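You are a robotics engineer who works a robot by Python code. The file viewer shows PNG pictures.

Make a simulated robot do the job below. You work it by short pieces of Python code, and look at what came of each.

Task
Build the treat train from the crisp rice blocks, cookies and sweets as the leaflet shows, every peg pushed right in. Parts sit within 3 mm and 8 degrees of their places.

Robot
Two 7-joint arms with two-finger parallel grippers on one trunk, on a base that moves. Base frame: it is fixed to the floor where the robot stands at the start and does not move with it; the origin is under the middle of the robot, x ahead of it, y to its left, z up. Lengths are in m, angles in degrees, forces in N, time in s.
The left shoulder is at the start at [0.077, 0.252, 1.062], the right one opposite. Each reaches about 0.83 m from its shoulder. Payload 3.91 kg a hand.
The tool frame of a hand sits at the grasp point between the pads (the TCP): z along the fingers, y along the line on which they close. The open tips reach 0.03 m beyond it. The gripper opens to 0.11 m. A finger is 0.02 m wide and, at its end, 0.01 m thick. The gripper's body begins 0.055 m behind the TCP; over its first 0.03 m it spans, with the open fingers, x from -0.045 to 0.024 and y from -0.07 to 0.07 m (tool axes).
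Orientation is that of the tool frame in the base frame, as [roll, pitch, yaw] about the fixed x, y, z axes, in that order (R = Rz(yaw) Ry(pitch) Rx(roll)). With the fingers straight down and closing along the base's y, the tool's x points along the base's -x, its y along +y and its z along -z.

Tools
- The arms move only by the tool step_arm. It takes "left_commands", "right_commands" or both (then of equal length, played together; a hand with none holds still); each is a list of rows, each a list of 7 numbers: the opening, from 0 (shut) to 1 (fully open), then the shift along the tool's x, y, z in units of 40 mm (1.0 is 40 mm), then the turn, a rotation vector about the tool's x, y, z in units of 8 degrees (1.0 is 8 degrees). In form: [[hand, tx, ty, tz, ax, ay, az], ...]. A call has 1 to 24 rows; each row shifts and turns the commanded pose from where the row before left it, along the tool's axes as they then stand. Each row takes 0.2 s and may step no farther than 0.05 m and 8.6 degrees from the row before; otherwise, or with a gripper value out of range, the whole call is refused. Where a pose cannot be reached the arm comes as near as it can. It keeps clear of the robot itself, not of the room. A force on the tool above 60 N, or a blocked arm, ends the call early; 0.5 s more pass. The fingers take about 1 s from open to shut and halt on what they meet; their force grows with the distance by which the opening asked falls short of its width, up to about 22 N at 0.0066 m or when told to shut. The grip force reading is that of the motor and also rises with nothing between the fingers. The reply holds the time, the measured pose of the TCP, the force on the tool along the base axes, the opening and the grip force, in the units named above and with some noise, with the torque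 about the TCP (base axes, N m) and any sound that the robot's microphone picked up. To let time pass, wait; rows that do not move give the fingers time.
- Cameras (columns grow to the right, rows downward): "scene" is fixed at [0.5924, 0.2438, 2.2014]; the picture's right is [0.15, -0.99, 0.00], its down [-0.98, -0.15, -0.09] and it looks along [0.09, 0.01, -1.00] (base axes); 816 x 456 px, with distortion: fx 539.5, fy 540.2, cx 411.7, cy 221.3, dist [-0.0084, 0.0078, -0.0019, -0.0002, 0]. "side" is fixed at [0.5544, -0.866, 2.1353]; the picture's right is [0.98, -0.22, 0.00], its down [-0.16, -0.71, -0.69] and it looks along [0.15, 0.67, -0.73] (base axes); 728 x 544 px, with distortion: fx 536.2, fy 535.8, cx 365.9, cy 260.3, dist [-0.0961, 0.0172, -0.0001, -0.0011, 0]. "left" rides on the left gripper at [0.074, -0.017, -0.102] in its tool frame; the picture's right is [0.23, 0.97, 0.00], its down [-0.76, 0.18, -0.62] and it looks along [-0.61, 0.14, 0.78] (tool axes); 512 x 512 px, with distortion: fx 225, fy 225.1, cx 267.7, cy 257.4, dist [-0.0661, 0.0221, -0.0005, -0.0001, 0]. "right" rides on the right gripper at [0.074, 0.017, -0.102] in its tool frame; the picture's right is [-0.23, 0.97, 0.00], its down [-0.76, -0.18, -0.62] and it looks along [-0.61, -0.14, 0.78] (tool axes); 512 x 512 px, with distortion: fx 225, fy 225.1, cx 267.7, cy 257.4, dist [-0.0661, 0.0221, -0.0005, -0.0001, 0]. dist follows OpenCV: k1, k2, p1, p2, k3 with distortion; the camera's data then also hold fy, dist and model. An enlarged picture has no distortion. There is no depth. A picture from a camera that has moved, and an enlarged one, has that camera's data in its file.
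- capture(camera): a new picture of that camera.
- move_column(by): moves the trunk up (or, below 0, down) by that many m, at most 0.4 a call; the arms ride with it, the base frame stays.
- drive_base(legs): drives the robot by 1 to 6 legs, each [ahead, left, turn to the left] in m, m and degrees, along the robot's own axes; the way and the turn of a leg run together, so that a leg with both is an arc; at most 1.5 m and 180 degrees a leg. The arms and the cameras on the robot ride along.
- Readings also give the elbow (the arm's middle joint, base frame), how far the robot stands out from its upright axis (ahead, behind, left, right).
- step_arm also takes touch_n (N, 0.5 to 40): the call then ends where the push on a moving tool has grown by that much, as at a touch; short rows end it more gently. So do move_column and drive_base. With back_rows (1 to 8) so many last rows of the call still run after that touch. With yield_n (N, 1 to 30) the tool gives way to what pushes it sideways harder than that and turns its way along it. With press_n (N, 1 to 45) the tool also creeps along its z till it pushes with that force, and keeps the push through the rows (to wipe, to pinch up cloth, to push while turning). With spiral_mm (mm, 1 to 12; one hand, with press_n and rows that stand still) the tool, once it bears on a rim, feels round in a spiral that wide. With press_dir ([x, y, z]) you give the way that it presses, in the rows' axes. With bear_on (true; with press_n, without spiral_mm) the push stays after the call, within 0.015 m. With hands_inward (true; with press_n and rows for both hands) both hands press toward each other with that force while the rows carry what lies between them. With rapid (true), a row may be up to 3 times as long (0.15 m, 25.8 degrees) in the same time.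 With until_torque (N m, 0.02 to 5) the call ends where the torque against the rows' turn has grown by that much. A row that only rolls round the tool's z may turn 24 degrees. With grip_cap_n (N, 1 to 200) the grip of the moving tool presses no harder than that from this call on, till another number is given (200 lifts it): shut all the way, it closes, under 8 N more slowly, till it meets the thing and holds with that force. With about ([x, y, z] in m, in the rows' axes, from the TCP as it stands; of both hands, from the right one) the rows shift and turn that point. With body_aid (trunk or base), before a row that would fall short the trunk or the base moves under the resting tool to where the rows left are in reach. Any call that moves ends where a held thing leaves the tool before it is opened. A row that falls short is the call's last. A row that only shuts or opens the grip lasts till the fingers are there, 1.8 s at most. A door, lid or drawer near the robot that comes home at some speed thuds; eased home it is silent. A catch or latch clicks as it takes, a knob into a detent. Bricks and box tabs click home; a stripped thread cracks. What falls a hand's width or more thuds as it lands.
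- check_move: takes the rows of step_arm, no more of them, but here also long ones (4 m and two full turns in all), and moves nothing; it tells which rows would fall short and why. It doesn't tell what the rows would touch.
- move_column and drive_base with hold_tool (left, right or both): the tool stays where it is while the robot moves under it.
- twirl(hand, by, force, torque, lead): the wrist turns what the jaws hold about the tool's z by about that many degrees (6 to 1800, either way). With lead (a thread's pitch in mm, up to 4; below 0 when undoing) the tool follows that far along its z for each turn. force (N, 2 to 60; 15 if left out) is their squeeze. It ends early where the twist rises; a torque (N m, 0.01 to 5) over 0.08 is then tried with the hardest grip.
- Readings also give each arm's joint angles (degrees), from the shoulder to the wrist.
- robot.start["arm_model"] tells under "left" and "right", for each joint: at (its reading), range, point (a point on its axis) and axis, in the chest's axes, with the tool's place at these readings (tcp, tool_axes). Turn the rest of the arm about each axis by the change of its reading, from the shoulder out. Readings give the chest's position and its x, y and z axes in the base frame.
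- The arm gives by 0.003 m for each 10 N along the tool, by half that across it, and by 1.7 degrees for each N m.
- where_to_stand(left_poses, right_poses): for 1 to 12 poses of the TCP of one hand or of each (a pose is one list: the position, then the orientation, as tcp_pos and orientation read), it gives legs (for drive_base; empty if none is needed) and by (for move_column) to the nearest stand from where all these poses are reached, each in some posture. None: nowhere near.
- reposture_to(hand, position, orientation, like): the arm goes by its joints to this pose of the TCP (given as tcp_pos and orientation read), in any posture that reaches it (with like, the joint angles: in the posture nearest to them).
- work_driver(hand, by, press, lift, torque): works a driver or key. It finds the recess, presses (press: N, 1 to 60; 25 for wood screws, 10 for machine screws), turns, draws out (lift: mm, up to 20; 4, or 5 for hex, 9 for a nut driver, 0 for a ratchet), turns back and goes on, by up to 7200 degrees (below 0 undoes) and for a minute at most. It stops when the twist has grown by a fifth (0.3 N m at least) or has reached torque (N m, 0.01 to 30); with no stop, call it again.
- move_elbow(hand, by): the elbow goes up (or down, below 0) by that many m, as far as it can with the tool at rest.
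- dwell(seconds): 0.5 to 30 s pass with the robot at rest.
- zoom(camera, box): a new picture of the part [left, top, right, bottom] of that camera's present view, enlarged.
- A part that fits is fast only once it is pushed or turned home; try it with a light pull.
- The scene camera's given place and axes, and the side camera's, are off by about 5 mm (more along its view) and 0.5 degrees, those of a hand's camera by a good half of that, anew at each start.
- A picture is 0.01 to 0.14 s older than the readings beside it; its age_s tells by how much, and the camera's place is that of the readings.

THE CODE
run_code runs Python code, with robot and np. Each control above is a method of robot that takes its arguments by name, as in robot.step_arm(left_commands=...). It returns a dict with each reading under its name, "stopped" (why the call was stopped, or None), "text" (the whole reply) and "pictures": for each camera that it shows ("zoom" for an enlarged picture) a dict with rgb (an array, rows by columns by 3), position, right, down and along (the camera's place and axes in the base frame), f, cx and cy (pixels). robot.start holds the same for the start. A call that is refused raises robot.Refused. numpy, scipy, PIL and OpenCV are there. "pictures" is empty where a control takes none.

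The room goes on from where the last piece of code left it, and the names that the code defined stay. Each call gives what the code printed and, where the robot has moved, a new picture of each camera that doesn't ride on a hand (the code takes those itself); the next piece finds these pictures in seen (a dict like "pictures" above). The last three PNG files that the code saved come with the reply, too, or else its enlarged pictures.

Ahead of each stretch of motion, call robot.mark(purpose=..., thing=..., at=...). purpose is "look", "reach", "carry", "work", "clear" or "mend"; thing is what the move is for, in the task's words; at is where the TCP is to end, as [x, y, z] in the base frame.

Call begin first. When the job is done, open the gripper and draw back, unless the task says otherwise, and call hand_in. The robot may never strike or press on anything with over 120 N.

Request:
begin()

```text
The code runs in /workdir/runs/start0.
clock: 0.0
left_tcp_pos: [0.5319, 0.2539, 1.0831]
left_orientation: [-180.0, 0.0, 180.0]
left_ft_force: [0.1, -0.6, 0.1]
left_torque: [0.02, 0.01, -0.01]
left_gripper_width: 0.1099
left_finger_force: 0.0
left_joint angles: [136.7, 41.3, -74.4, 88.4, -78.8, 115.2, -128.9]
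left_elbow: [0.3337, 0.448, 1.1346]
right_tcp_pos: [0.338, -0.1381, 1.0573]
right_orientation: [180.0, 0.0, -179.9]
right_ft_force: [0.6, -1.0, 0.8]
right_torque: [-0.02, 0.01, 0.01]
right_gripper_width: 0.1101
right_finger_force: 0.0
right_joint angles: [127.3, 32.6, -56.5, 127.1, -62.8, 115.2, -78.1]
right_elbow: [0.3687, -0.4112, 1.1039]
trunk travel left (down, up): [-0.325, 0.189]
robot x, y, heading: [-0.0014, 0.003, 0.1]
stands out: [0.584, 0.311, 0.526, 0.486]
chest position: [0.0604, -0.0003, 1.0724]
chest axes: [[0.8457, 0.0, -0.5337], [0.0, 1.0, 0.0], [0.5337, 0.0, 0.8457]]
at 0 s; pictures: scene, side
```

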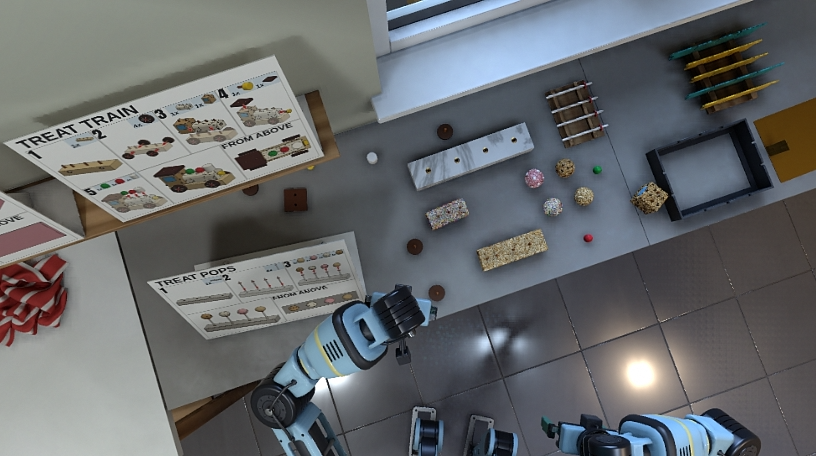

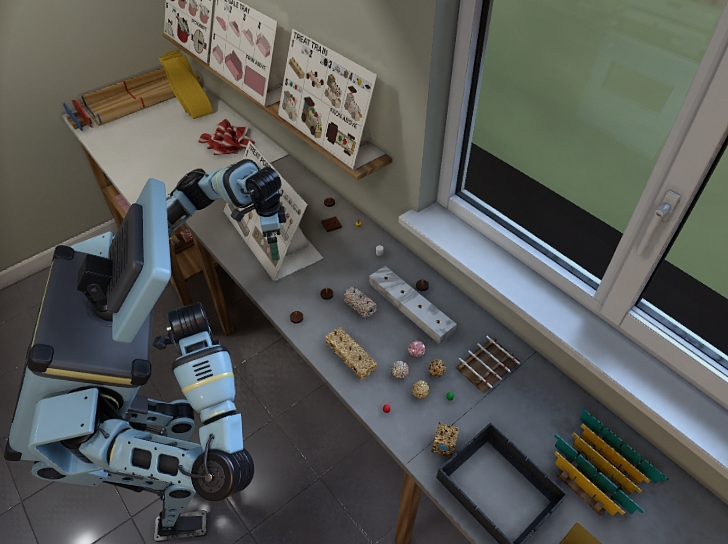

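```python
from PIL import Image
import cv2
def save(p,name):
    Image.fromarray(p['rgb'] if isinstance(p,dict) else p).save(name)
r=robot.zoom(camera='scene',box=[0,40,340,240]); print(r['text']); p=r['pictures']['zoom']; print(p['rgb'].shape, {k:v for k,v in p.items() if k!='rgb'})
save(p,'a.png')
r=robot.zoom(camera='side',box=[265,20,395,180]); save(r['pictures']['zoom'],'b.png')
print(robot.start.keys())
print(robot.start['arm_model'])
```

```text
2.26 times; it has an f, cx and cy of its own
(453, 816, 3) {'position': array([0.5924, 0.2438, 2.2014]), 'right': array([ 0.1535, -0.9881,  0.    ]), 'down': array([-0.9839, -0.1529, -0.0929]), 'along': array([ 0.0918,  0.0143, -0.9957]), 'f': 1220.2, 'cx': 955.4, 'cy': 408.9, 'age_s': 0.043}
dict_keys(['stopped', 'text', 'clock', 'left_tcp_pos', 'left_orientation', 'left_ft_force', 'left_torque', 'left_gripper_width', 'left_finger_force', 'left_joint angles', 'left_elbow', 'right_tcp_pos', 'right_orientation', 'right_ft_force', 'right_torque', 'right_gripper_width', 'right_finger_force', 'right_joint angles', 'right_elbow', 'trunk travel left (down, up)', 'robot x, y, heading', 'stands out', 'chest position', 'chest axes', 'pictures', 'arm_model'])
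{'left': {'at': [136.75, 41.31, -74.36, 88.37, -78.8, 115.16, -128.88], 'range': [[-66.0, 170.0], [-23.0, 147.0], [-147.0, 147.0], [2.0, 144.0], [-164.0, 164.0], [-115.0, 115.0], [-172.0, 172.0]], 'point': [[0.02, 0.182, 0.0], [0.02, 0.252, 0.0], [0.0714, 0.3179, 0.0546], [0.1985, 0.45, 0.2015], [0.2386, 0.4012, 0.2825], [0.2917, 0.2541, 0.421], [0.321, 0.2541, 0.3745]], 'axis': [[0.0, -1.0, 0.0], [-0.7283, 0.0, 0.6852], [-0.5147, -0.6602, -0.547], [0.8233, -0.2025, -0.5302], [-0.2538, 0.7042, -0.6631], [0.6579, 0.6282, 0.4154], [-0.5339, 0.0001, 0.8456]], 'slides': [False, False, False, False, False, False, False], 'tcp': [0.3931, 0.2541, 0.2604], 'tool_axes': [[-0.8456, -0.0007, -0.5339], [-0.0006, 1.0, -0.0004], [0.5339, -0.0001, -0.8456]]}, 'right': {'at': [127.26, 32.62, -56.53, 127.12, -62.83, 115.16, -78.06], 'range': [[-66.0, 170.0], [-23.0, 147.0], [-147.0, 147.0], [2.0, 144.0], [-164.0, 164.0], [-115.0, 115.0], [-172.0, 172.0]], 'point': [[0.02, -0.182, 0.0], [0.02, -0.252, 0.0], [0.0869, -0.3058, 0.0509], [0.2438, -0.4103, 0.191], [0.2224, -0.3234, 0.2416], [0.1419, -0.1384, 0.2958], [0.1713, -0.1384, 0.2493]], 'axis': [[0.0, -1.0, 0.0], [0.6054, 0.0, -0.7959], [0.6704, -0.539, 0.5099], [-0.7416, -0.4646, 0.484], [-0.3854, 0.8855, 0.2594], [-0.8271, -0.2069, -0.5226], [0.5341, 0.0, -0.8454]], 'slides': [False, False, False, False, False, False, False], 'tcp': [0.2434, -0.1384, 0.1352], 'tool_axes': [[-0.8454, 0.0, -0.5341], [0.0001, 1.0, 0.0], [0.5341, 0.0, -0.8454]]}}
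at 0 s; pictures: a.png, b.png
```

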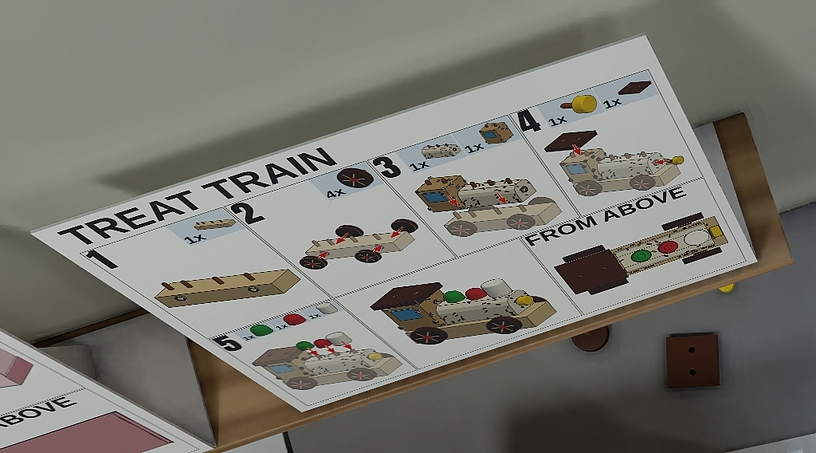

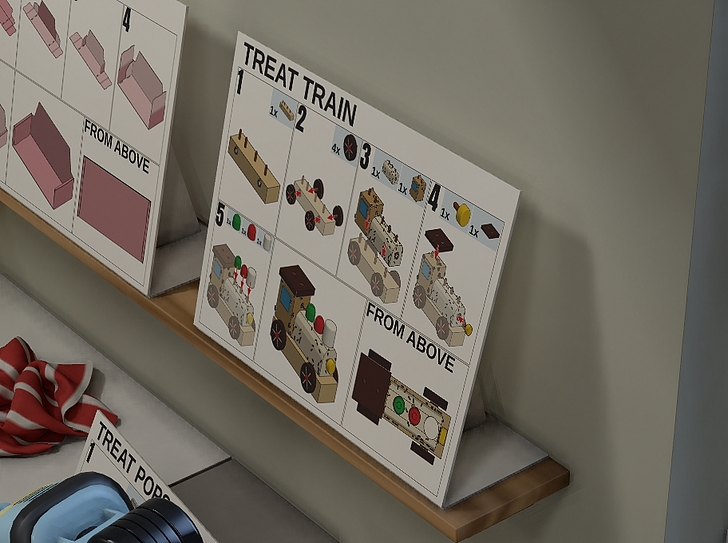

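```python
def ray(p,u,v):
    d=np.array(p['along'])+np.array(p['right'])*(u-p['cx'])/p['f']+np.array(p['down'])*(v-p['cy'])/p['f']
    return d/np.linalg.norm(d)
def proj(p,X):
    d=np.asarray(X,float)-np.array(p['position'])
    z=d@np.array(p['along'])
    return np.stack([p['cx']+p['f']*(d@np.array(p['right']))/z, p['cy']+p['f']*(d@np.array(p['down']))/z],-1)
def tri(obs):
    A=np.zeros((3,3));b=np.zeros(3)
    for p,u,v in obs:
        d=ray(p,u,v);M=np.eye(3)-np.outer(d,d);A+=M;b+=M@np.array(p['position'])
    X=np.linalg.solve(A,b)
    res=[np.linalg.norm(np.cross(X-np.array(p['position']),ray(p,u,v))) for p,u,v in obs]
    return X,np.round(res,4)
def onz(p,u,v,z):
    d=ray(p,u,v);o=np.array(p['position']);return o+d*(z-o[2])/d[2]
def Z(cam,box):
    return robot.zoom(camera=cam,box=[int(b) for b in box])['pictures']['zoom']
pa=p; pb=r['pictures']['zoom']
cs=[tri([(pa,31,231),(pb,239,32)]),tri([(pa,644,37),(pb,520,192)]),tri([(pa,757,262),(pb,441,509)]),tri([(pa,303,411),(pb,194,323)])]
for c in cs: print(c)
def mosaic(cam,boxes,O,U,V,W,H):
    uu,vv=np.meshgrid(np.arange(W)/W,np.arange(H)/H)
    X=O+uu[...,None]*U+vv[...,None]*V
    acc=np.zeros((H,W,3));w=np.zeros((H,W))
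    for b in boxes:
        q=Z(cam,b); m=proj(q,X).astype(np.float32); h_,w_=q['rgb'].shape[:2]
        im=cv2.remap(q['rgb'],m[...,0],m[...,1],cv2.INTER_CUBIC)
        ww=np.clip(np.minimum(np.minimum(m[...,0],w_-1-m[...,0]),np.minimum(m[...,1],h_-1-m[...,1])),0,50)
        acc+=im*ww[...,None];w+=ww
    return (acc/np.maximum(w,1e-6)[...,None]).astype(np.uint8)
c=[k[0] for k in cs]
O=c[0];U=c[1]-c[0];V=c[3]-c[0]
print(np.linalg.norm(U),np.linalg.norm(V))
boxes=[[x,y,x+130,y+72] for x in (0,100,200) for y in (45,105,165)]
m=mosaic('scene',boxes,O,U,V,1800,1250)
save(m,'leaf.png')
save(m[130:720,:900],'a.png');save(m[130:720,900:],'b.png');save(m[680:,:],'c.png')
```

```text
(array([0.69144555, 0.88025626, 1.40533525]), array([0.0026, 0.0026]))
(array([0.8844805 , 0.50064023, 1.40819082]), array([0.0029, 0.0029]))
(array([0.79997595, 0.4555577 , 1.12284994]), array([0.0045, 0.0045]))
(array([0.60613491, 0.82955264, 1.125356  ]), array([0.0051, 0.0051]))
0.4258861120652354 0.29704738079585974
at 0 s; pictures: a.png, b.png, c.png
```

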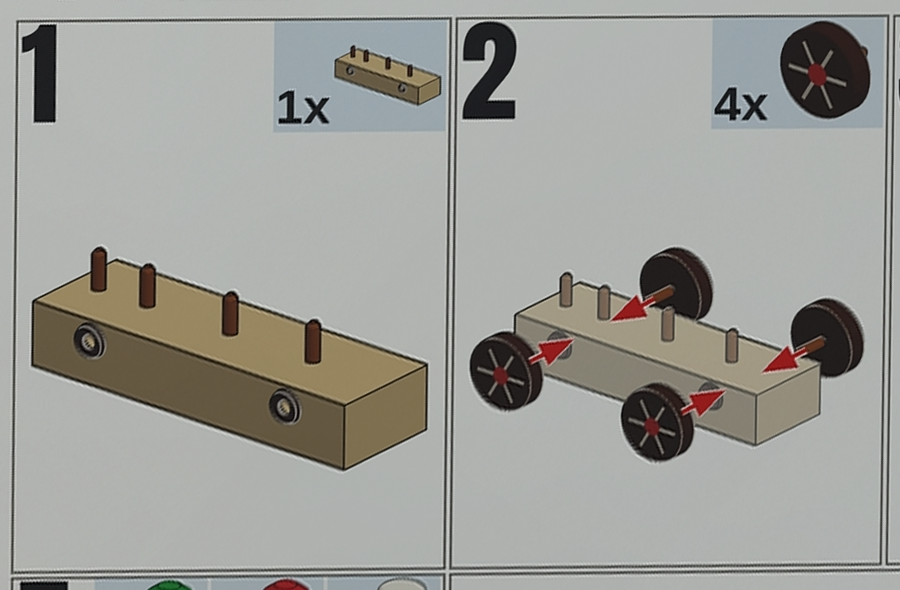

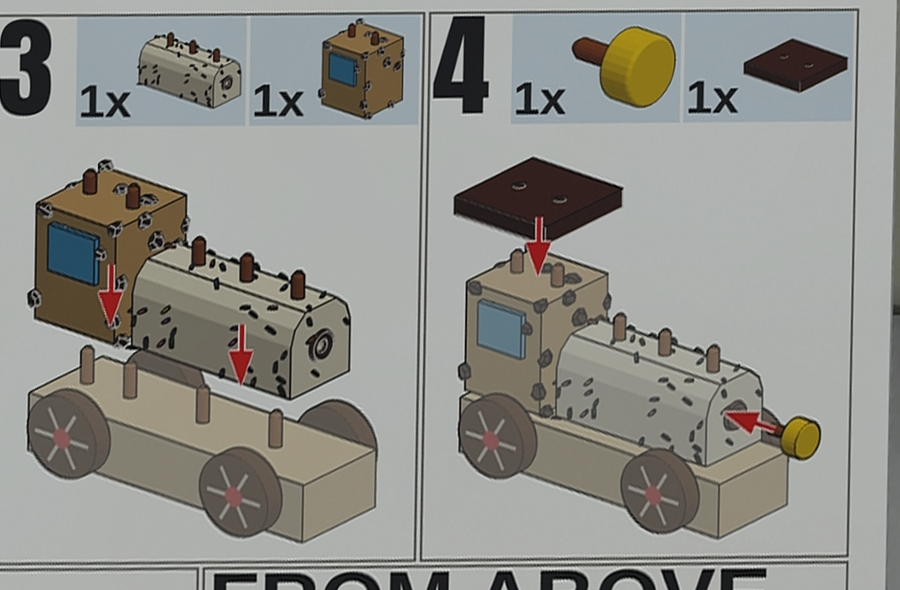

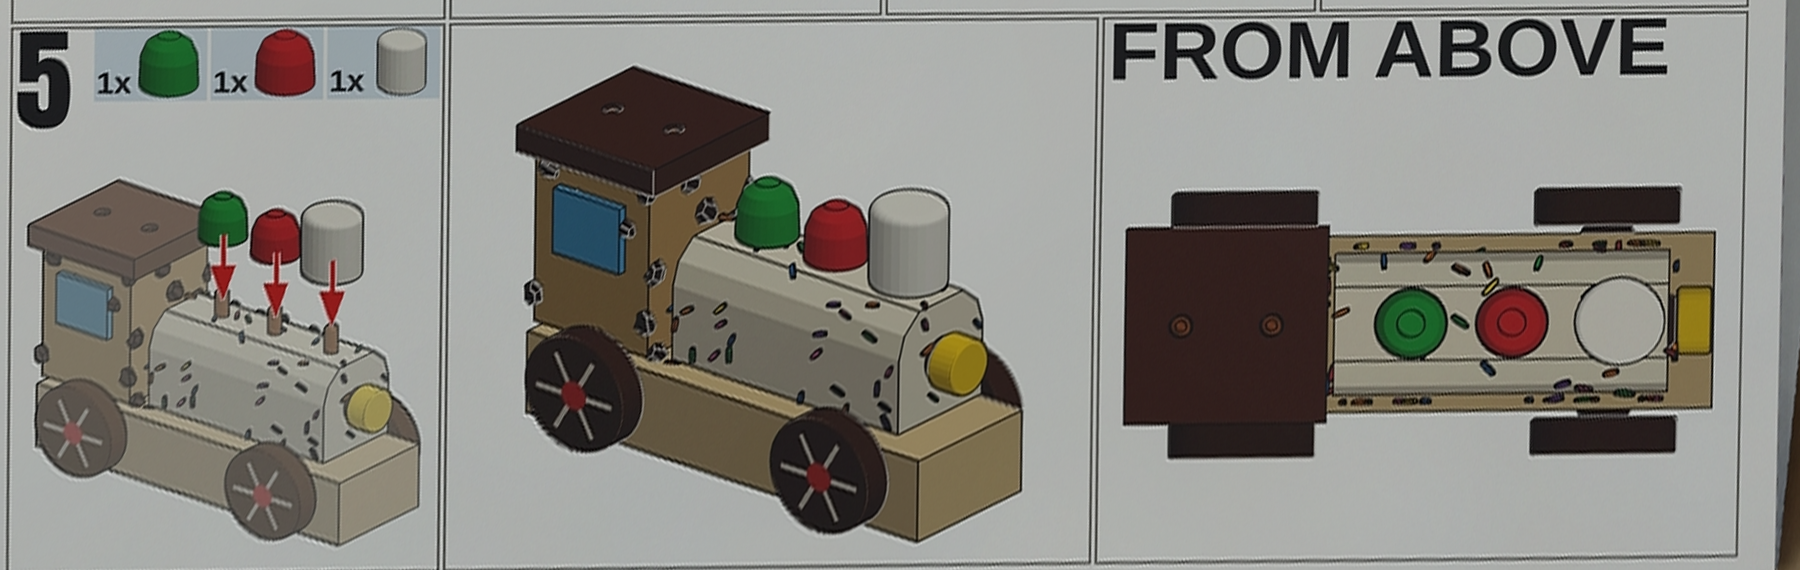

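```python
s1=Z('scene',[390,170,570,310]);save(s1,'a.png')
s2=Z('side',[275,265,435,385]);save(s2,'b.png')
s3=Z('scene',[230,120,460,230]);save(s3,'c.png')
```

```text
at 0 s; pictures: a.png, b.png, c.png
```

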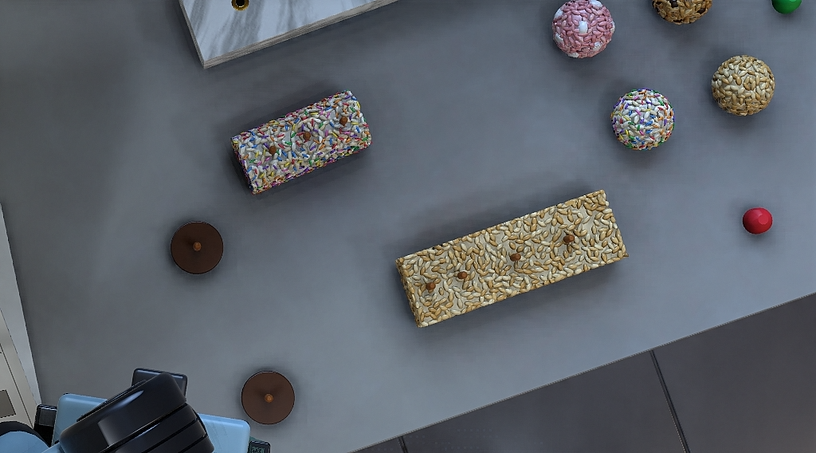

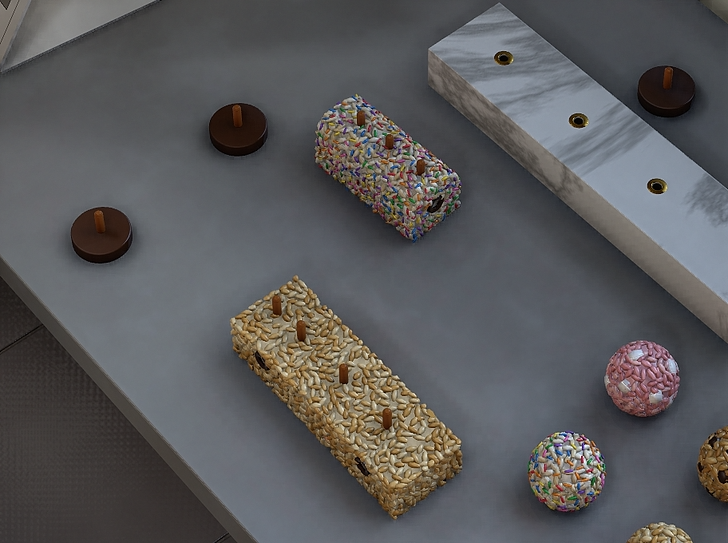

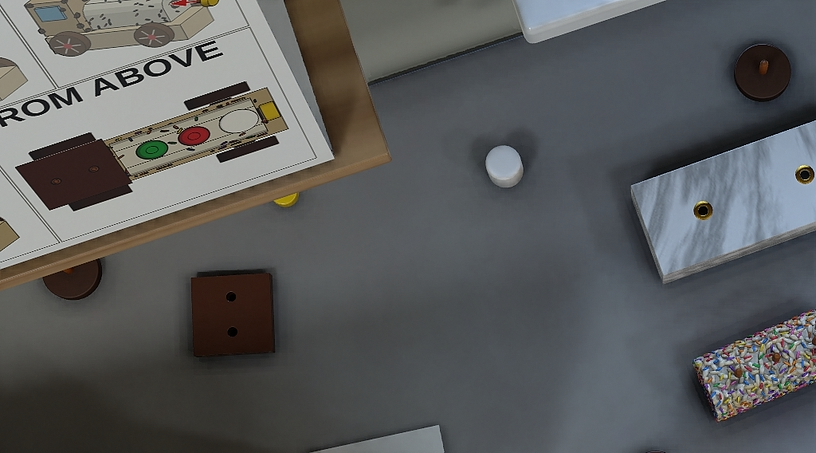

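```python
s4=Z('scene',[570,150,700,250]);save(s4,'a.png')
s5=Z('side',[370,375,490,465]);save(s5,'b.png')
s6=Z('side',[300,180,420,270]);save(s6,'c.png')
```

```text
at 0 s; pictures: a.png, b.png, c.png
```

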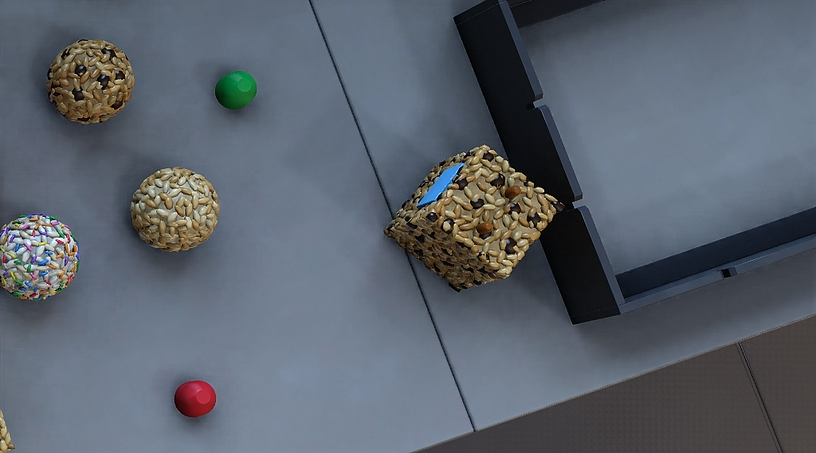

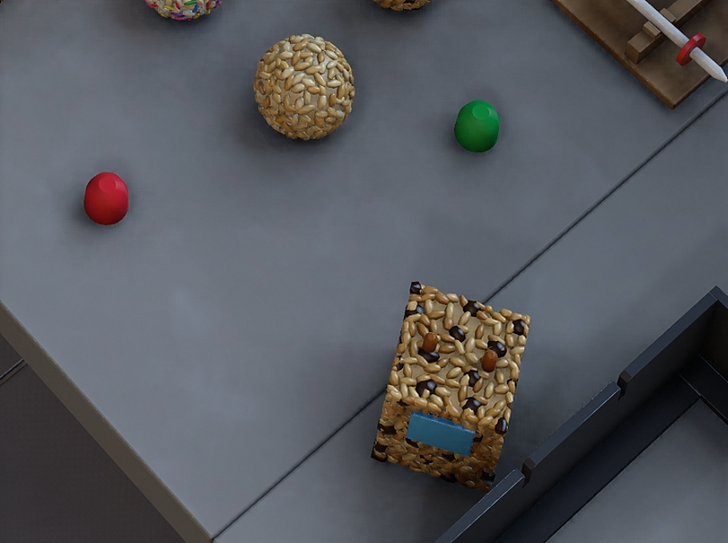

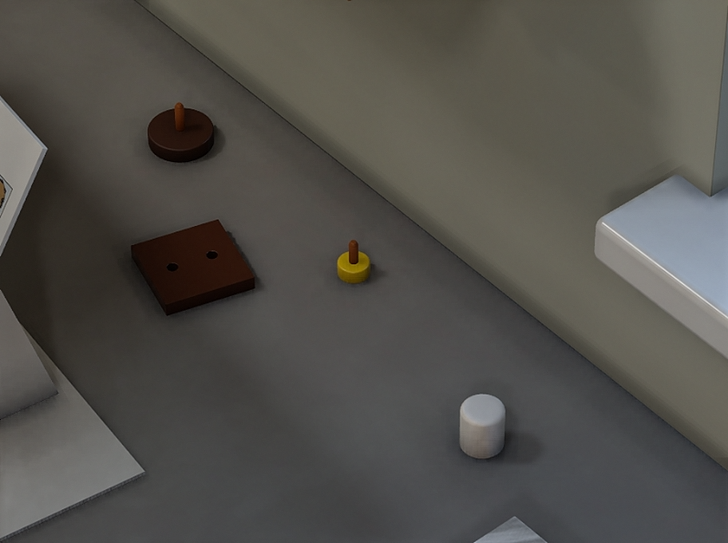

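```python
pts={
'basepeg1':[(s1,430,287),(s2,276,297)],
'basepeg2':[(s1,463,275),(s2,301,323)],
'basepeg3':[(s1,516,258),(s2,343,366)],
'basepeg4':[(s1,569,239),(s2,387,411)],
'basec_rl':[(s1,396,260),(s2,296,276)],
'basec_rr':[(s1,420,327),(s2,231,319)],
'basec_fl':[(s1,604,190),(s2,462,443)],
'basec_fr':[(s1,628,256),(s2,395,492)],
'boil1':[(s1,273,150),(s2,360,113)],
'boil2':[(s1,308,135),(s2,389,137)],
'boil3':[(s1,344,120),(s2,420,162)],
'wA_tip':[(s1,268,398),(s2,98,212)],
'wA':[(s1,268,397),(s2,101,231)],
'wB_tip':[(s1,197,246),(s2,236,107)],
'wB':[(s1,197,247),(s2,238,125)],
'wC_tip':[(s3,764,64),(s2,668,69)],
'wC':[(s3,762,71),(s2,666,87)],
'roofh1':[(s3,231,297),(s6,212,255)],
'roofh2':[(s3,233,332),(s6,172,267)],
'marsh':[(s3,504,162),(s6,483,409)],
'red':[(s4,202,398),(s5,108,184)],
'green':[(s4,243,86),(s5,481,112)],
'cabp1':[(s4,486,229),(s5,430,337)],
'cabp2':[(s4,515,191),(s5,490,354)],
'edge':[(s4,475,431),(s5,213,539)],
}
P={}
for k,v in pts.items():
    X,res=tri(v);P[k]=X;print(k,np.round(X,4),res)
r=robot.capture(camera='left');pl=r['pictures']['left'];save(pl,'a.png');print({k:v for k,v in pl.items() if k!='rgb'})
r=robot.capture(camera='right');pr=r['pictures']['right'];save(pr,'b.png')
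print(r['text'])
```

```text
basepeg1 [0.66   0.0623 0.849 ] [0.0073 0.0073]
basepeg2 [0.6726 0.0384 0.8491] [0.0068 0.0068]
basepeg3 [ 6.923e-01 -4.000e-04  8.494e-01] [0.0072 0.0072]
basepeg4 [ 0.713  -0.0392  0.8487] [0.0069 0.0069]
basec_rl [0.6776 0.0892 0.831 ] [0.0073 0.0073]
basec_rr [0.629  0.0634 0.8323] [0.0077 0.0077]
basec_fl [ 0.7562 -0.0641  0.8354] [0.0066 0.0066]
basec_fr [ 0.7076 -0.0894  0.8354] [0.0066 0.0066]
boil1 [0.745  0.1985 0.856 ] [0.0064 0.0064]
boil2 [0.7606 0.1734 0.8555] [0.0061 0.0061]
boil3 [0.7766 0.1474 0.8551] [0.0062 0.0062]
wA_tip [0.5556 0.1726 0.8301] [0.0071 0.0071]
wA [0.5557 0.1717 0.81  ] [0.007 0.007]
wB_tip [0.6639 0.2455 0.8294] [0.0066 0.0066]
wB [0.6641 0.2454 0.8095] [0.0067 0.0067]
wC_tip [0.9752 0.2135 0.8285] [0.0058 0.0058]
wC [0.9753 0.2138 0.8084] [0.0059 0.0059]
roofh1 [0.7488 0.5751 0.8055] [0.0067 0.0067]
roofh2 [0.7233 0.5689 0.8064] [0.0066 0.0066]
marsh [0.8746 0.3904 0.8265] [0.0061 0.0061]
red [ 0.7537 -0.1941  0.8225] [0.0072 0.0072]
green [ 0.9348 -0.1958  0.8215] [0.0065 0.0065]
cabp1 [ 0.8632 -0.3202  0.8749] [0.0065 0.0065]
cabp2 [ 0.886  -0.3333  0.8756] [0.0061 0.0061]
edge [ 0.7606 -0.357   0.8042] [0.0069 0.0069]
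{'position': array([0.4591, 0.2368, 1.1858]), 'right': array([-0.2298,  0.9733, -0.001 ]), 'down': array([0.7607, 0.1803, 0.6236]), 'along': array([ 0.6071,  0.1425, -0.7818]), 'f': 225.0, 'cx': 267.7, 'cy': 257.4, 'fy': 225.1, 'dist': array([-0.0661,  0.0221, -0.0005, -0.0001,  0.    ]), 'model': 'radial', 'age_s': 0.023}
taken
at 0 s; pictures: a.png, b.png
```

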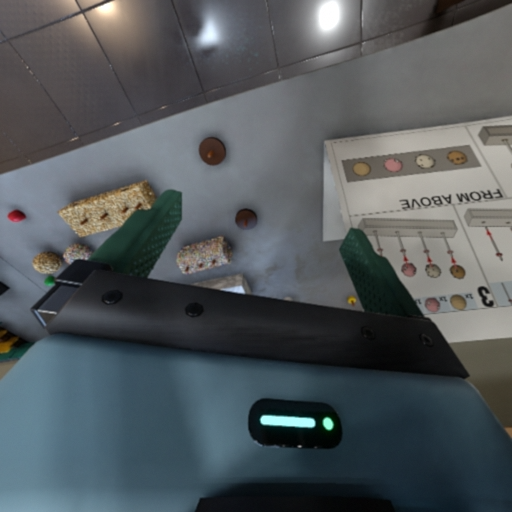

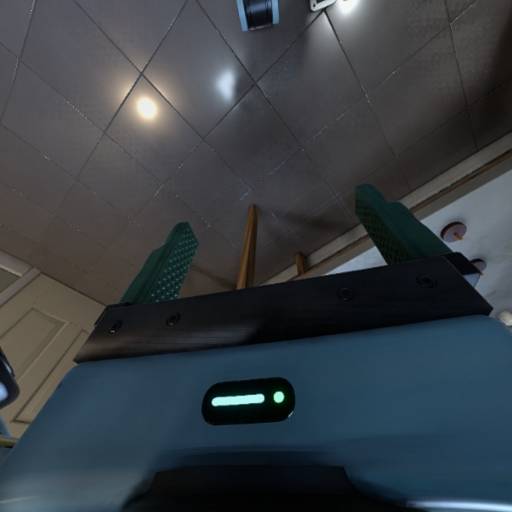

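```python
l1=Z('left',[0,120,270,300]);save(l1,'a.png');print({k:v for k,v in l1.items() if k!='rgb'},l1['rgb'].shape)
l2=Z('left',[50,160,170,280]);save(l2,'b.png')
l3=Z('left',[150,130,290,290]);save(l3,'c.png')
```

```text
{'position': array([0.4591, 0.2368, 1.1858]), 'right': array([-0.2298,  0.9733, -0.001 ]), 'down': array([0.7607, 0.1803, 0.6236]), 'along': array([ 0.6071,  0.1425, -0.7818]), 'f': 405.9, 'cx': 507.6, 'cy': 344.7, 'age_s': 0.023} (512, 512, 3)
at 0 s; pictures: a.png, b.png, c.png
```

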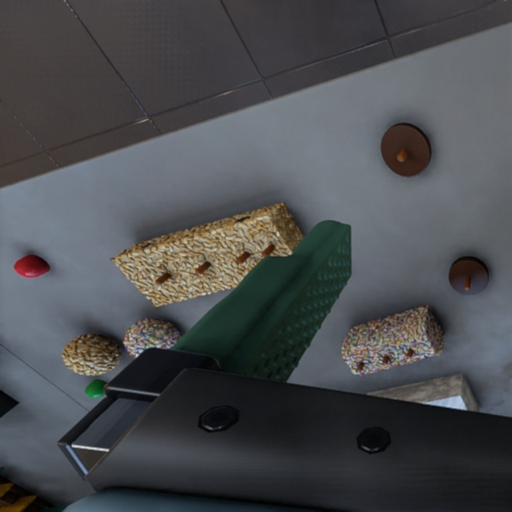

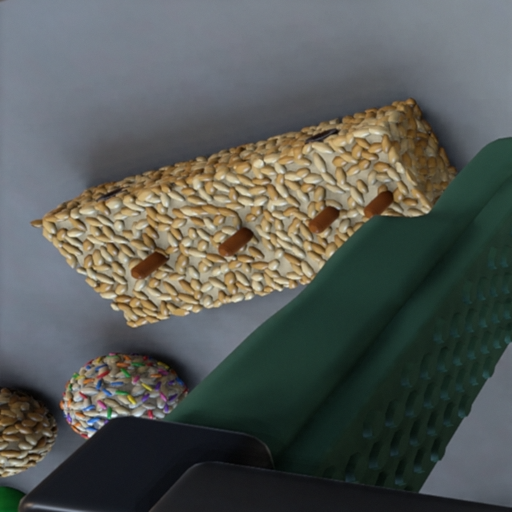

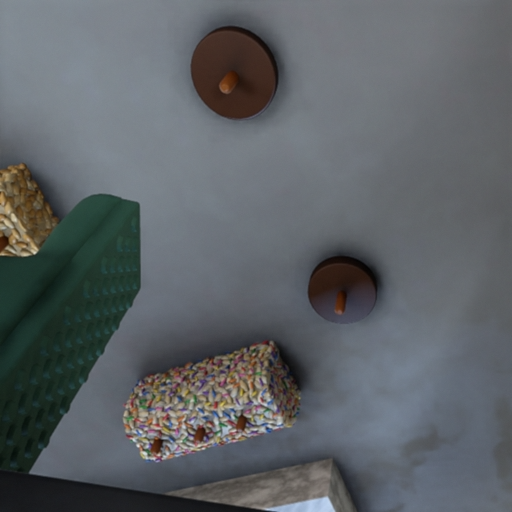

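```python
g1=Z('side',[195,135,345,290]);save(g1,'a.png')
g2=Z('scene',[320,265,470,385]);save(g2,'b.png')
g3=Z('scene',[520,385,660,456]);save(g3,'c.png')
```

```text
at 0 s; pictures: a.png, b.png, c.png
```

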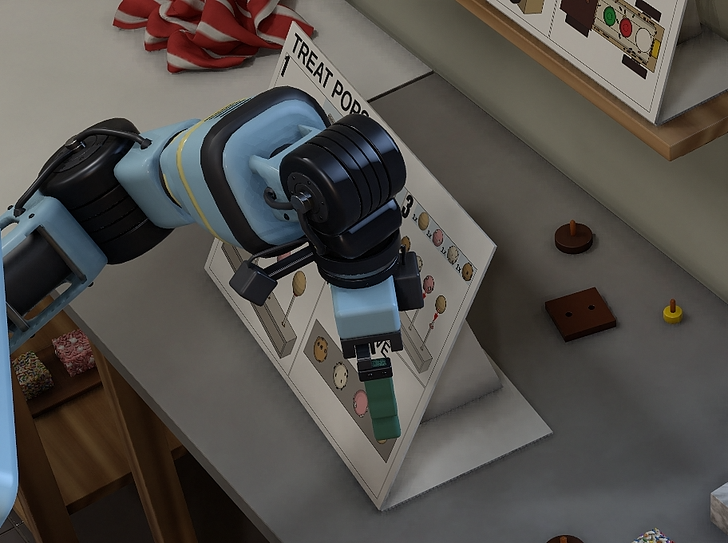

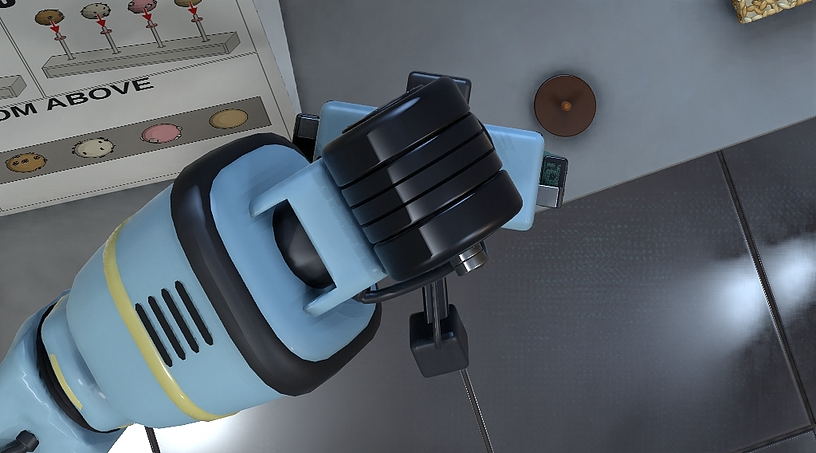

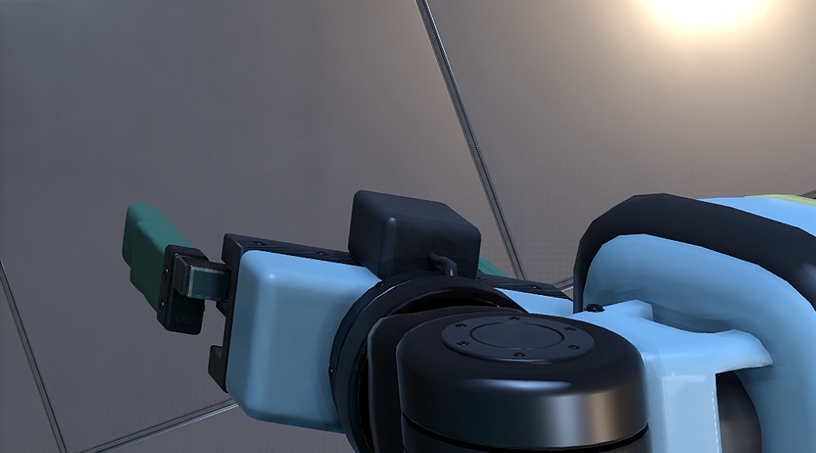

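```python
g4=Z('side',[0,170,330,544]);save(g4,'a.png')
g5=Z('scene',[130,170,460,456]);save(g5,'b.png')
g6=Z('right',[330,160,512,340]);save(g6,'c.png')
```

```text
at 0 s; pictures: a.png, b.png, c.png
```

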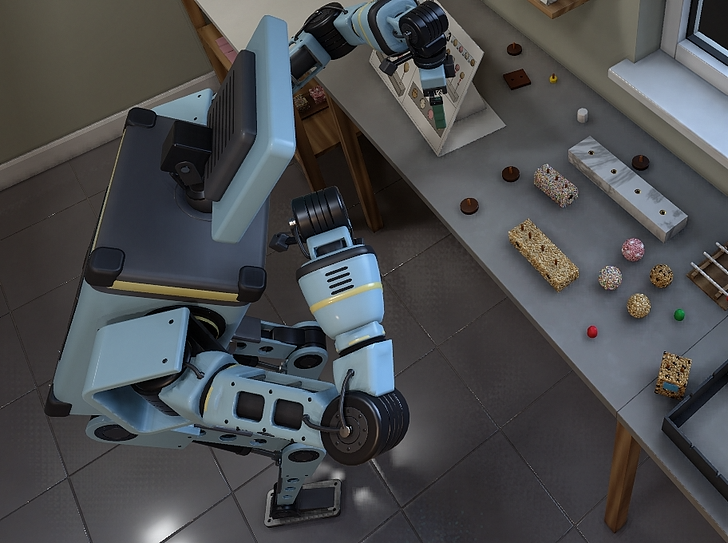

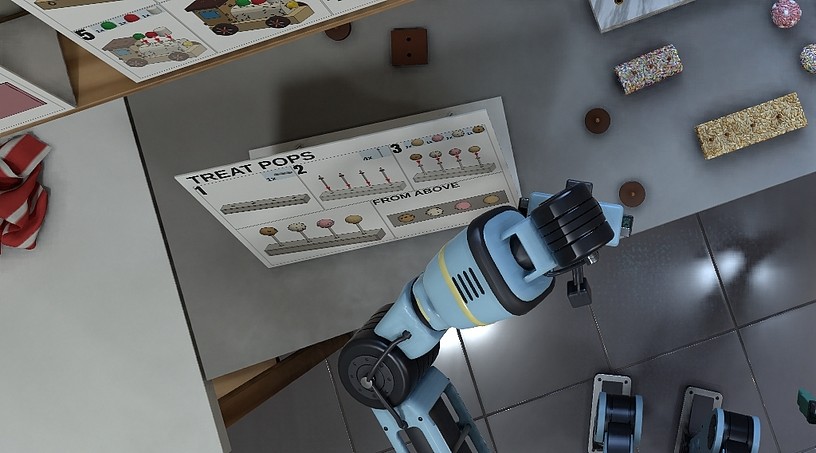

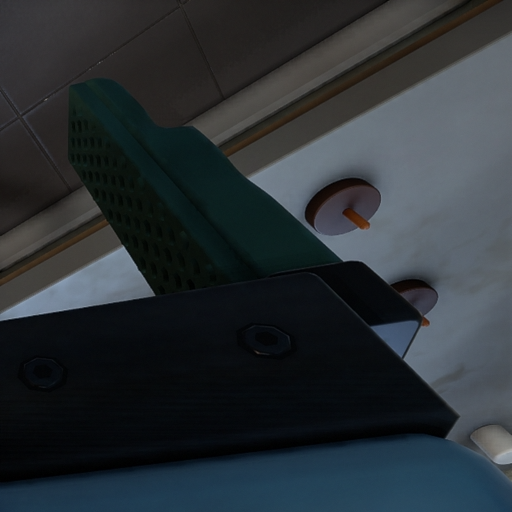

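```python
from scipy.spatial.transform import Rotation as Rot
def Rof(o): return Rot.from_euler('xyz',o,degrees=True).as_matrix()
S=robot.start
def pose(r,h): return np.array(r[h+'_tcp_pos'],float),Rof(r[h+'_orientation'])
def draw(p,pts3,col=(255,0,0),im=None,rad=2):
    im=p['rgb'].copy() if im is None else im
    for q in proj(p,np.array(pts3)).reshape(-1,2):
        cv2.circle(im,(int(round(q[0]*16)),int(round(q[1]*16))),rad*16,col,1,cv2.LINE_AA,4)
    return im
FZ={}
ims=[]
for h,boxes in (('left',[[130,170,215,255],[315,210,400,295]]),('right',[[140,205,225,290],[330,165,415,250]])):
    t,R=pose(S,h);row=[]
    for i,b in enumerate(boxes):
        q=Z(h,b);FZ[h,i]=q
        sy=-1 if i==0 else 1
        c=[t+R@np.array([sx*0.01,sy*0.055,0.03]) for sx in (1,-1)]
        print(h,i,proj(q,np.array(c)))
        im=draw(q,c,im=np.clip(q['rgb']*1.6,0,255).astype(np.uint8));row.append(im)
    ims.append(np.hstack(row))
save(ims[0],'a.png');save(ims[1],'b.png')
```

```text
left 0 [[330.38734292 124.86112793]
 [330.02332035 289.71293689]]
left 1 [[204.72198636  95.61874444]
 [132.54453178 230.8684791 ]]
right 0 [[285.20625084 132.96145886]
 [356.88871635 267.48265688]]
right 1 [[127.09122519 166.53866164]
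 [126.95445719 328.5630912 ]]
at 0 s; pictures: a.png, b.png
```

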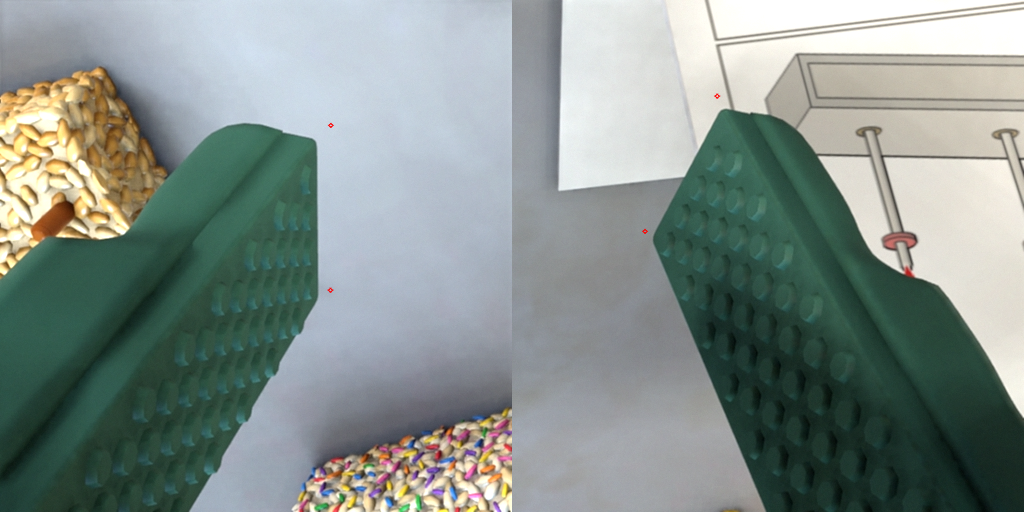

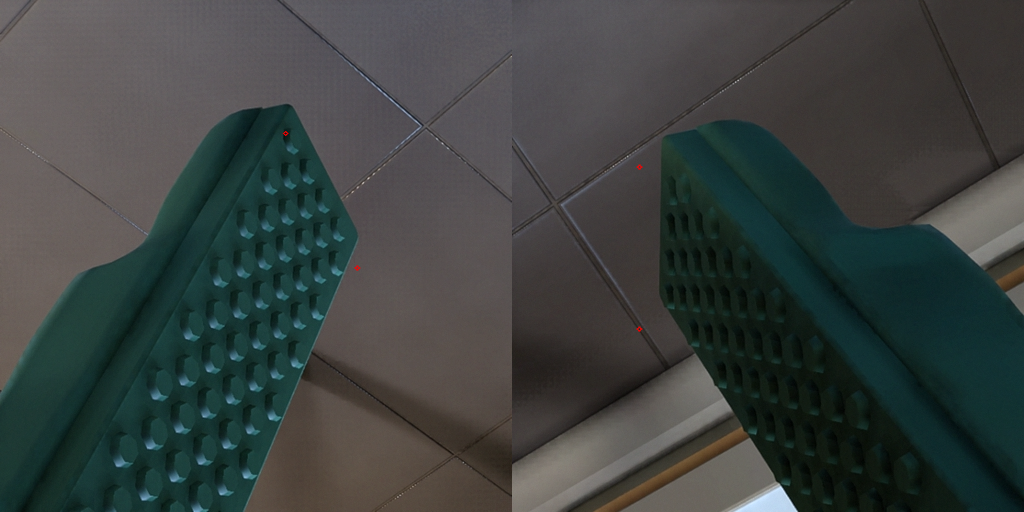

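```python
from scipy.optimize import least_squares
CAMS=['scene','side','left','right']
CAL={c:np.zeros(6) for c in CAMS}
def tag(p,cam,pid=None):
    p['cam']=cam;p['pid']=pid;return p
for q in (s1,s3,s4,pa,g2,g3,g5): tag(q,'scene')
for q in (s2,s5,s6,pb,g1,g4): tag(q,'side')
for q in (l1,l2,l3,FZ['left',0],FZ['left',1]): tag(q,'left','L0')
for q in (g6,FZ['right',0],FZ['right',1]): tag(q,'right','R0')
def cam_RT(p,cal=None,pe=None):
    c=(cal or CAL)[p['cam']]
    R=np.stack([p['right'],p['down'],p['along']],1).astype(float)
    U_,_,Vt=np.linalg.svd(R);R=U_@Vt
    if pe is not None: c=c+pe
    return R@Rot.from_rotvec(c[3:]).as_matrix(), np.array(p['position'])+R@c[:3]
def proj(p,X,cal=None,pe=None):
    R,t=cam_RT(p,cal,pe);d=(np.asarray(X,float)-t)@R
    return np.stack([p['cx']+p['f']*d[...,0]/d[...,2],p['cy']+p['f']*d[...,1]/d[...,2]],-1)
def ray2(p,u,v):
    R,t=cam_RT(p);d=R@np.array([(u-p['cx'])/p['f'],(v-p['cy'])/p['f'],1]);return t,d/np.linalg.norm(d)
def tri(obs):
    A=np.zeros((3,3));b=np.zeros(3);rs=[ray2(*o[:3]) for o in obs]
    for t,d in rs:
        M=np.eye(3)-np.outer(d,d);A+=M;b+=M@t
    X=np.linalg.solve(A,b)
    return X,np.round([np.linalg.norm(np.cross(X-t,d)) for t,d in rs],4)
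def onz(p,u,v,z):
    o,d=ray2(p,u,v);return o+d*(z-o[2])/d[2]
def onplane(p,u,v,X0,nn):
    o,d=ray2(p,u,v);return o+d*((np.array(X0)-o)@nn)/(d@nn)
OBS={k:list(v) for k,v in pts.items() if not k.startswith('basec')}
OBS['basepeg4'].append((l2,138,272));OBS['basepeg3'].append((l2,224,249));OBS['basepeg2'].append((l2,315,226));OBS['basepeg1'].append((l2,369,211))
OBS['wA_tip']+=[(l3,225,88),(g6,366,225)];OBS['wB_tip']+=[(l3,340,311),(g6,427,322)]
OBS['wA'].append((l3,234,75));OBS['wB'].append((l3,342,293))
OBS['boil1'].append((l3,240,428));OBS['boil2'].append((l3,199,438));OBS['boil3'].append((l3,156,449))
OBS['lf1']=[(pa,31,231),(pb,239,32)];OBS['lf2']=[(pa,644,37),(pb,520,192)];OBS['lf3']=[(pa,757,262),(pb,441,509)];OBS['lf4']=[(pa,303,411),(pb,194,323)]
OBS['pop_tl']=[(g5,175,176),(g1,294,21)];OBS['pop_tr']=[(g5,485,109),(g1,496,246)];OBS['pop_bl']=[(g5,271,268),(g1,205,268)]
OBS['pop_foot']=[(g5,501,97),(g1,553,433)]
OBS['bar_c']=[(s3,631,185),(s2,499,2)];OBS['bar_c2']=[(s3,663,278),(s2,428,49),(l3,327,497)]
OBS['barh1']=[(s3,703,210),(s2,503,58)];OBS['barh2']=[(s3,805,174),(s2,578,121)]
# finger corners: (picture, hand pose, width, sx, sy, u, v)
FO=[]
tl,Rl=pose(S,'left');tr,Rr=pose(S,'right')
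FO+=[(FZ['left',0],tl,Rl,0.11,1,-1,317,139),(FZ['left',0],tl,Rl,0.11,-1,-1,318,299),(FZ['left',1],tl,Rl,0.11,1,1,211,108),(FZ['left',1],tl,Rl,0.11,-1,1,140,238)]
FO+=[(FZ['right',0],tr,Rr,0.11,1,-1,290,103),(FZ['right',0],tr,Rr,0.11,-1,-1,358,235),(FZ['right',1],tr,Rr,0.11,1,1,150,135),(FZ['right',1],tr,Rr,0.11,-1,1,148,296)]
SAMEZ=[['wA_tip','wB_tip','wC_tip'],['wA','wB','wC'],['basepeg1','basepeg2','basepeg3','basepeg4'],['boil1','boil2','boil3'],['red','green'],['cabp1','cabp2'],['roofh1','roofh2'],['bar_c','bar_c2','barh1','barh2'],['edge','pop_foot']]
EXTRA=[]
FING=np.array([0.01,0.001,0.03])
def BA(verbose=True):
    global FING
    keys=list(OBS);pids=sorted({o[0]['pid'] for v in OBS.values() for o in v if o[0]['pid']})
    x0=np.concatenate([np.concatenate([CAL[c] for c in CAMS]),FING,np.zeros(6*len(pids)),np.concatenate([tri(OBS[k])[0] for k in keys])])
    def un(x):
        cal={c:x[6*i:6*i+6] for i,c in enumerate(CAMS)};fg=x[24:27]
        pe={k:x[27+6*i:33+6*i] for i,k in enumerate(pids)};X=dict(zip(keys,x[27+6*len(pids):].reshape(-1,3)))
        return cal,fg,pe,X
    def res(x):
        cal,fg,pe,X=un(x);o=[]
        for c in CAMS:
            s=1 if c in('scene','side') else 0.55
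            o+=list(cal[c][:3]/(s*np.array([.004,.004,.007])))+list(cal[c][3:]/(s*np.radians(.4)))
        o+=list((fg-[0.01,0.001,0.03])/[.0003,.0007,.0004])
        for k in pids: o+=list(pe[k][:3]/.0002)+list(pe[k][3:]/np.radians(.05))
        for k in keys:
            for ob in OBS[k]:
                q,u,v=ob[:3];sg=ob[3] if len(ob)>3 else 1.5
                o+=list((proj(q,X[k],cal,pe.get(q['pid']))-[u,v])/sg)
        for q,t,R,w,sx,sy,u,v in FO:
            o+=list((proj(q,t+R@np.array([sx*fg[0],sy*(w/2+fg[1]),fg[2]]),cal)-[u,v])/2.0)
        for g in SAMEZ:
            zz=np.array([X[k][2] for k in g]);o+=list((zz-zz.mean())/.0004)
        for e in EXTRA: o+=list(e(X,cal))
        return np.array(o)
    s=least_squares(res,x0,x_scale=1e-3,loss='soft_l1',f_scale=2)
    cal,fg,pe,X=un(s.x);CAL.update(cal);FING=fg;P.update(X)
    cov=np.linalg.inv(s.jac.T@s.jac);sd=np.sqrt(np.diag(cov))
    if verbose:
        print('cost',s.cost,len(s.fun),'fing',fg)
        for i,c in enumerate(CAMS): print(c,np.round(cal[c][:3]*1e3,1),np.round(np.degrees(cal[c][3:]),2),'sd',np.round(sd[6*i:6*i+3]*1e3,1),np.round(np.degrees(sd[6*i+3:6*i+6]),2))
    return X,dict(zip(keys,sd[27+6*len(pids):].reshape(-1,3))),pe
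X,SD,pe=BA()
for k in X: print(k,np.round(X[k],4),np.round(SD[k]*1e3,1),[tuple(np.round(proj(o[0],X[k])-o[1:3]).astype(int).tolist()) for o in OBS[k]])
```

```text
cost 12.422811358014092 240 fing [0.00974394 0.00109583 0.03002331]
scene [ 0.2 -0.6  5.5] [0.51 0.11 0.02] sd [3.4 3.  4.2] [0.13 0.15 0.15]
side [-0.9  0.2 -3.7] [0.03 0.03 0.13] sd [3.2 3.4 5.5] [0.12 0.12 0.16]
left [ 0.1 -1.1  0. ] [0.05 0.02 0.2 ] sd [0.6 0.6 1.5] [0.19 0.19 0.1 ]
right [-1.   3.1 -0.3] [-0.21 -0.1  -0.21] sd [0.5 0.6 1.5] [0.19 0.16 0.11]
basepeg1 [0.6661 0.0619 0.8494] [1.6 1.1 2.3] [(1, -1), (-1, 1), (1, 0)]
basepeg2 [0.6786 0.0388 0.8493] [1.6 1.2 2.3] [(0, 0), (0, 0), (0, 0)]
basepeg3 [ 6.984e-01 -2.000e-04  8.494e-01] [1.7 1.3 2.3] [(0, -1), (-1, 0), (0, 0)]
basepeg4 [ 0.719  -0.0389  0.8493] [1.8 1.5 2.3] [(0, 0), (-1, 0), (0, 0)]
boil1 [0.7515 0.1988 0.8557] [1.9 1.2 2.4] [(-1, 0), (0, 1), (0, 0)]
boil2 [0.7666 0.174  0.8556] [2.  1.2 2.4] [(-1, 1), (0, 0), (-1, 1)]
boil3 [0.7825 0.1479 0.8555] [2.  1.2 2.4] [(-1, 1), (0, 0), (-1, 1)]
wA_tip [0.5626 0.1722 0.8315] [1.3 0.9 2.4] [(1, 0), (1, 0), (1, -1), (0, 1)]
wA [0.5622 0.172  0.8107] [1.4 1.  2.7] [(-1, 0), (0, 0), (0, 0)]
wB_tip [0.6703 0.2453 0.8316] [1.7 1.1 2.5] [(0, 0), (0, -1), (0, -1), (-1, 0)]
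wB [0.6706 0.245  0.8108] [1.7 1.2 2.7] [(0, 0), (0, 0), (0, 0)]
wC_tip [0.9811 0.2127 0.8315] [2.7 1.7 2.5] [(0, 0), (0, -1)]
wC [0.9814 0.2132 0.8107] [2.7 1.7 2.7] [(0, 0), (0, 0)]
roofh1 [0.7553 0.5721 0.8107] [2.3 2.4 3.4] [(0, 0), (0, 0)]
roofh2 [0.7298 0.5664 0.8107] [2.3 2.4 3.4] [(0, 0), (0, 0)]
marsh [0.8806 0.389  0.8299] [2.4 1.9 3.2] [(0, 0), (0, 0)]
red [ 0.76   -0.1936  0.8207] [2.  1.8 2.7] [(0, -1), (-1, 0)]
green [ 0.9412 -0.1957  0.8206] [2.6 2.  2.7] [(0, 0), (0, 0)]
cabp1 [ 0.8694 -0.32    0.873 ] [2.4 2.3 2.7] [(0, 0), (0, 0)]
cabp2 [ 0.8923 -0.3331  0.8731] [2.5 2.3 2.7] [(0, 1), (1, 0)]
edge [ 0.7668 -0.3567  0.8015] [2.3 2.3 3. ] [(0, 0), (0, 0)]
lf1 [0.6955 0.8698 1.413 ] [2.9 4.6 3.8] [(0, 1), (1, 0)]
lf2 [0.8873 0.4975 1.4126] [2.7 2.5 3. ] [(0, 0), (0, 0)]
lf3 [0.8048 0.4534 1.1269] [2.3 2.3 3.2] [(0, 0), (0, 0)]
lf4 [0.612  0.8225 1.1323] [2.6 4.1 4.2] [(0, 0), (0, 0)]
pop_tl [0.4985 0.7842 1.0656] [2.5 4.4 4.4] [(0, 0), (0, 0)]
pop_tr [0.6486 0.3953 1.0634] [2.  2.7 3.5] [(0, 0), (0, 0)]
pop_bl [0.358  0.7248 0.8111] [2.5 4.6 5.5] [(0, 0), (0, 0)]
pop_foot [0.686  0.4077 0.8015] [2.2 2.5 3. ] [(0, -1), (0, 0)]
bar_c [0.8755 0.2948 0.8409] [2.3 1.6 2.6] [(0, 0), (0, 0)]
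bar_c2 [0.8136 0.2613 0.8409] [2.2 1.3 2.6] [(1, -2), (-1, 0), (0, -1)]
barh1 [0.8652 0.2408 0.8409] [2.3 1.5 2.6] [(0, 1), (1, 0)]
barh2 [0.9024 0.172  0.8408] [2.4 1.5 2.6] [(0, 1), (1, -1)]
at 0 s; pictures: none, as the robot has not moved
```

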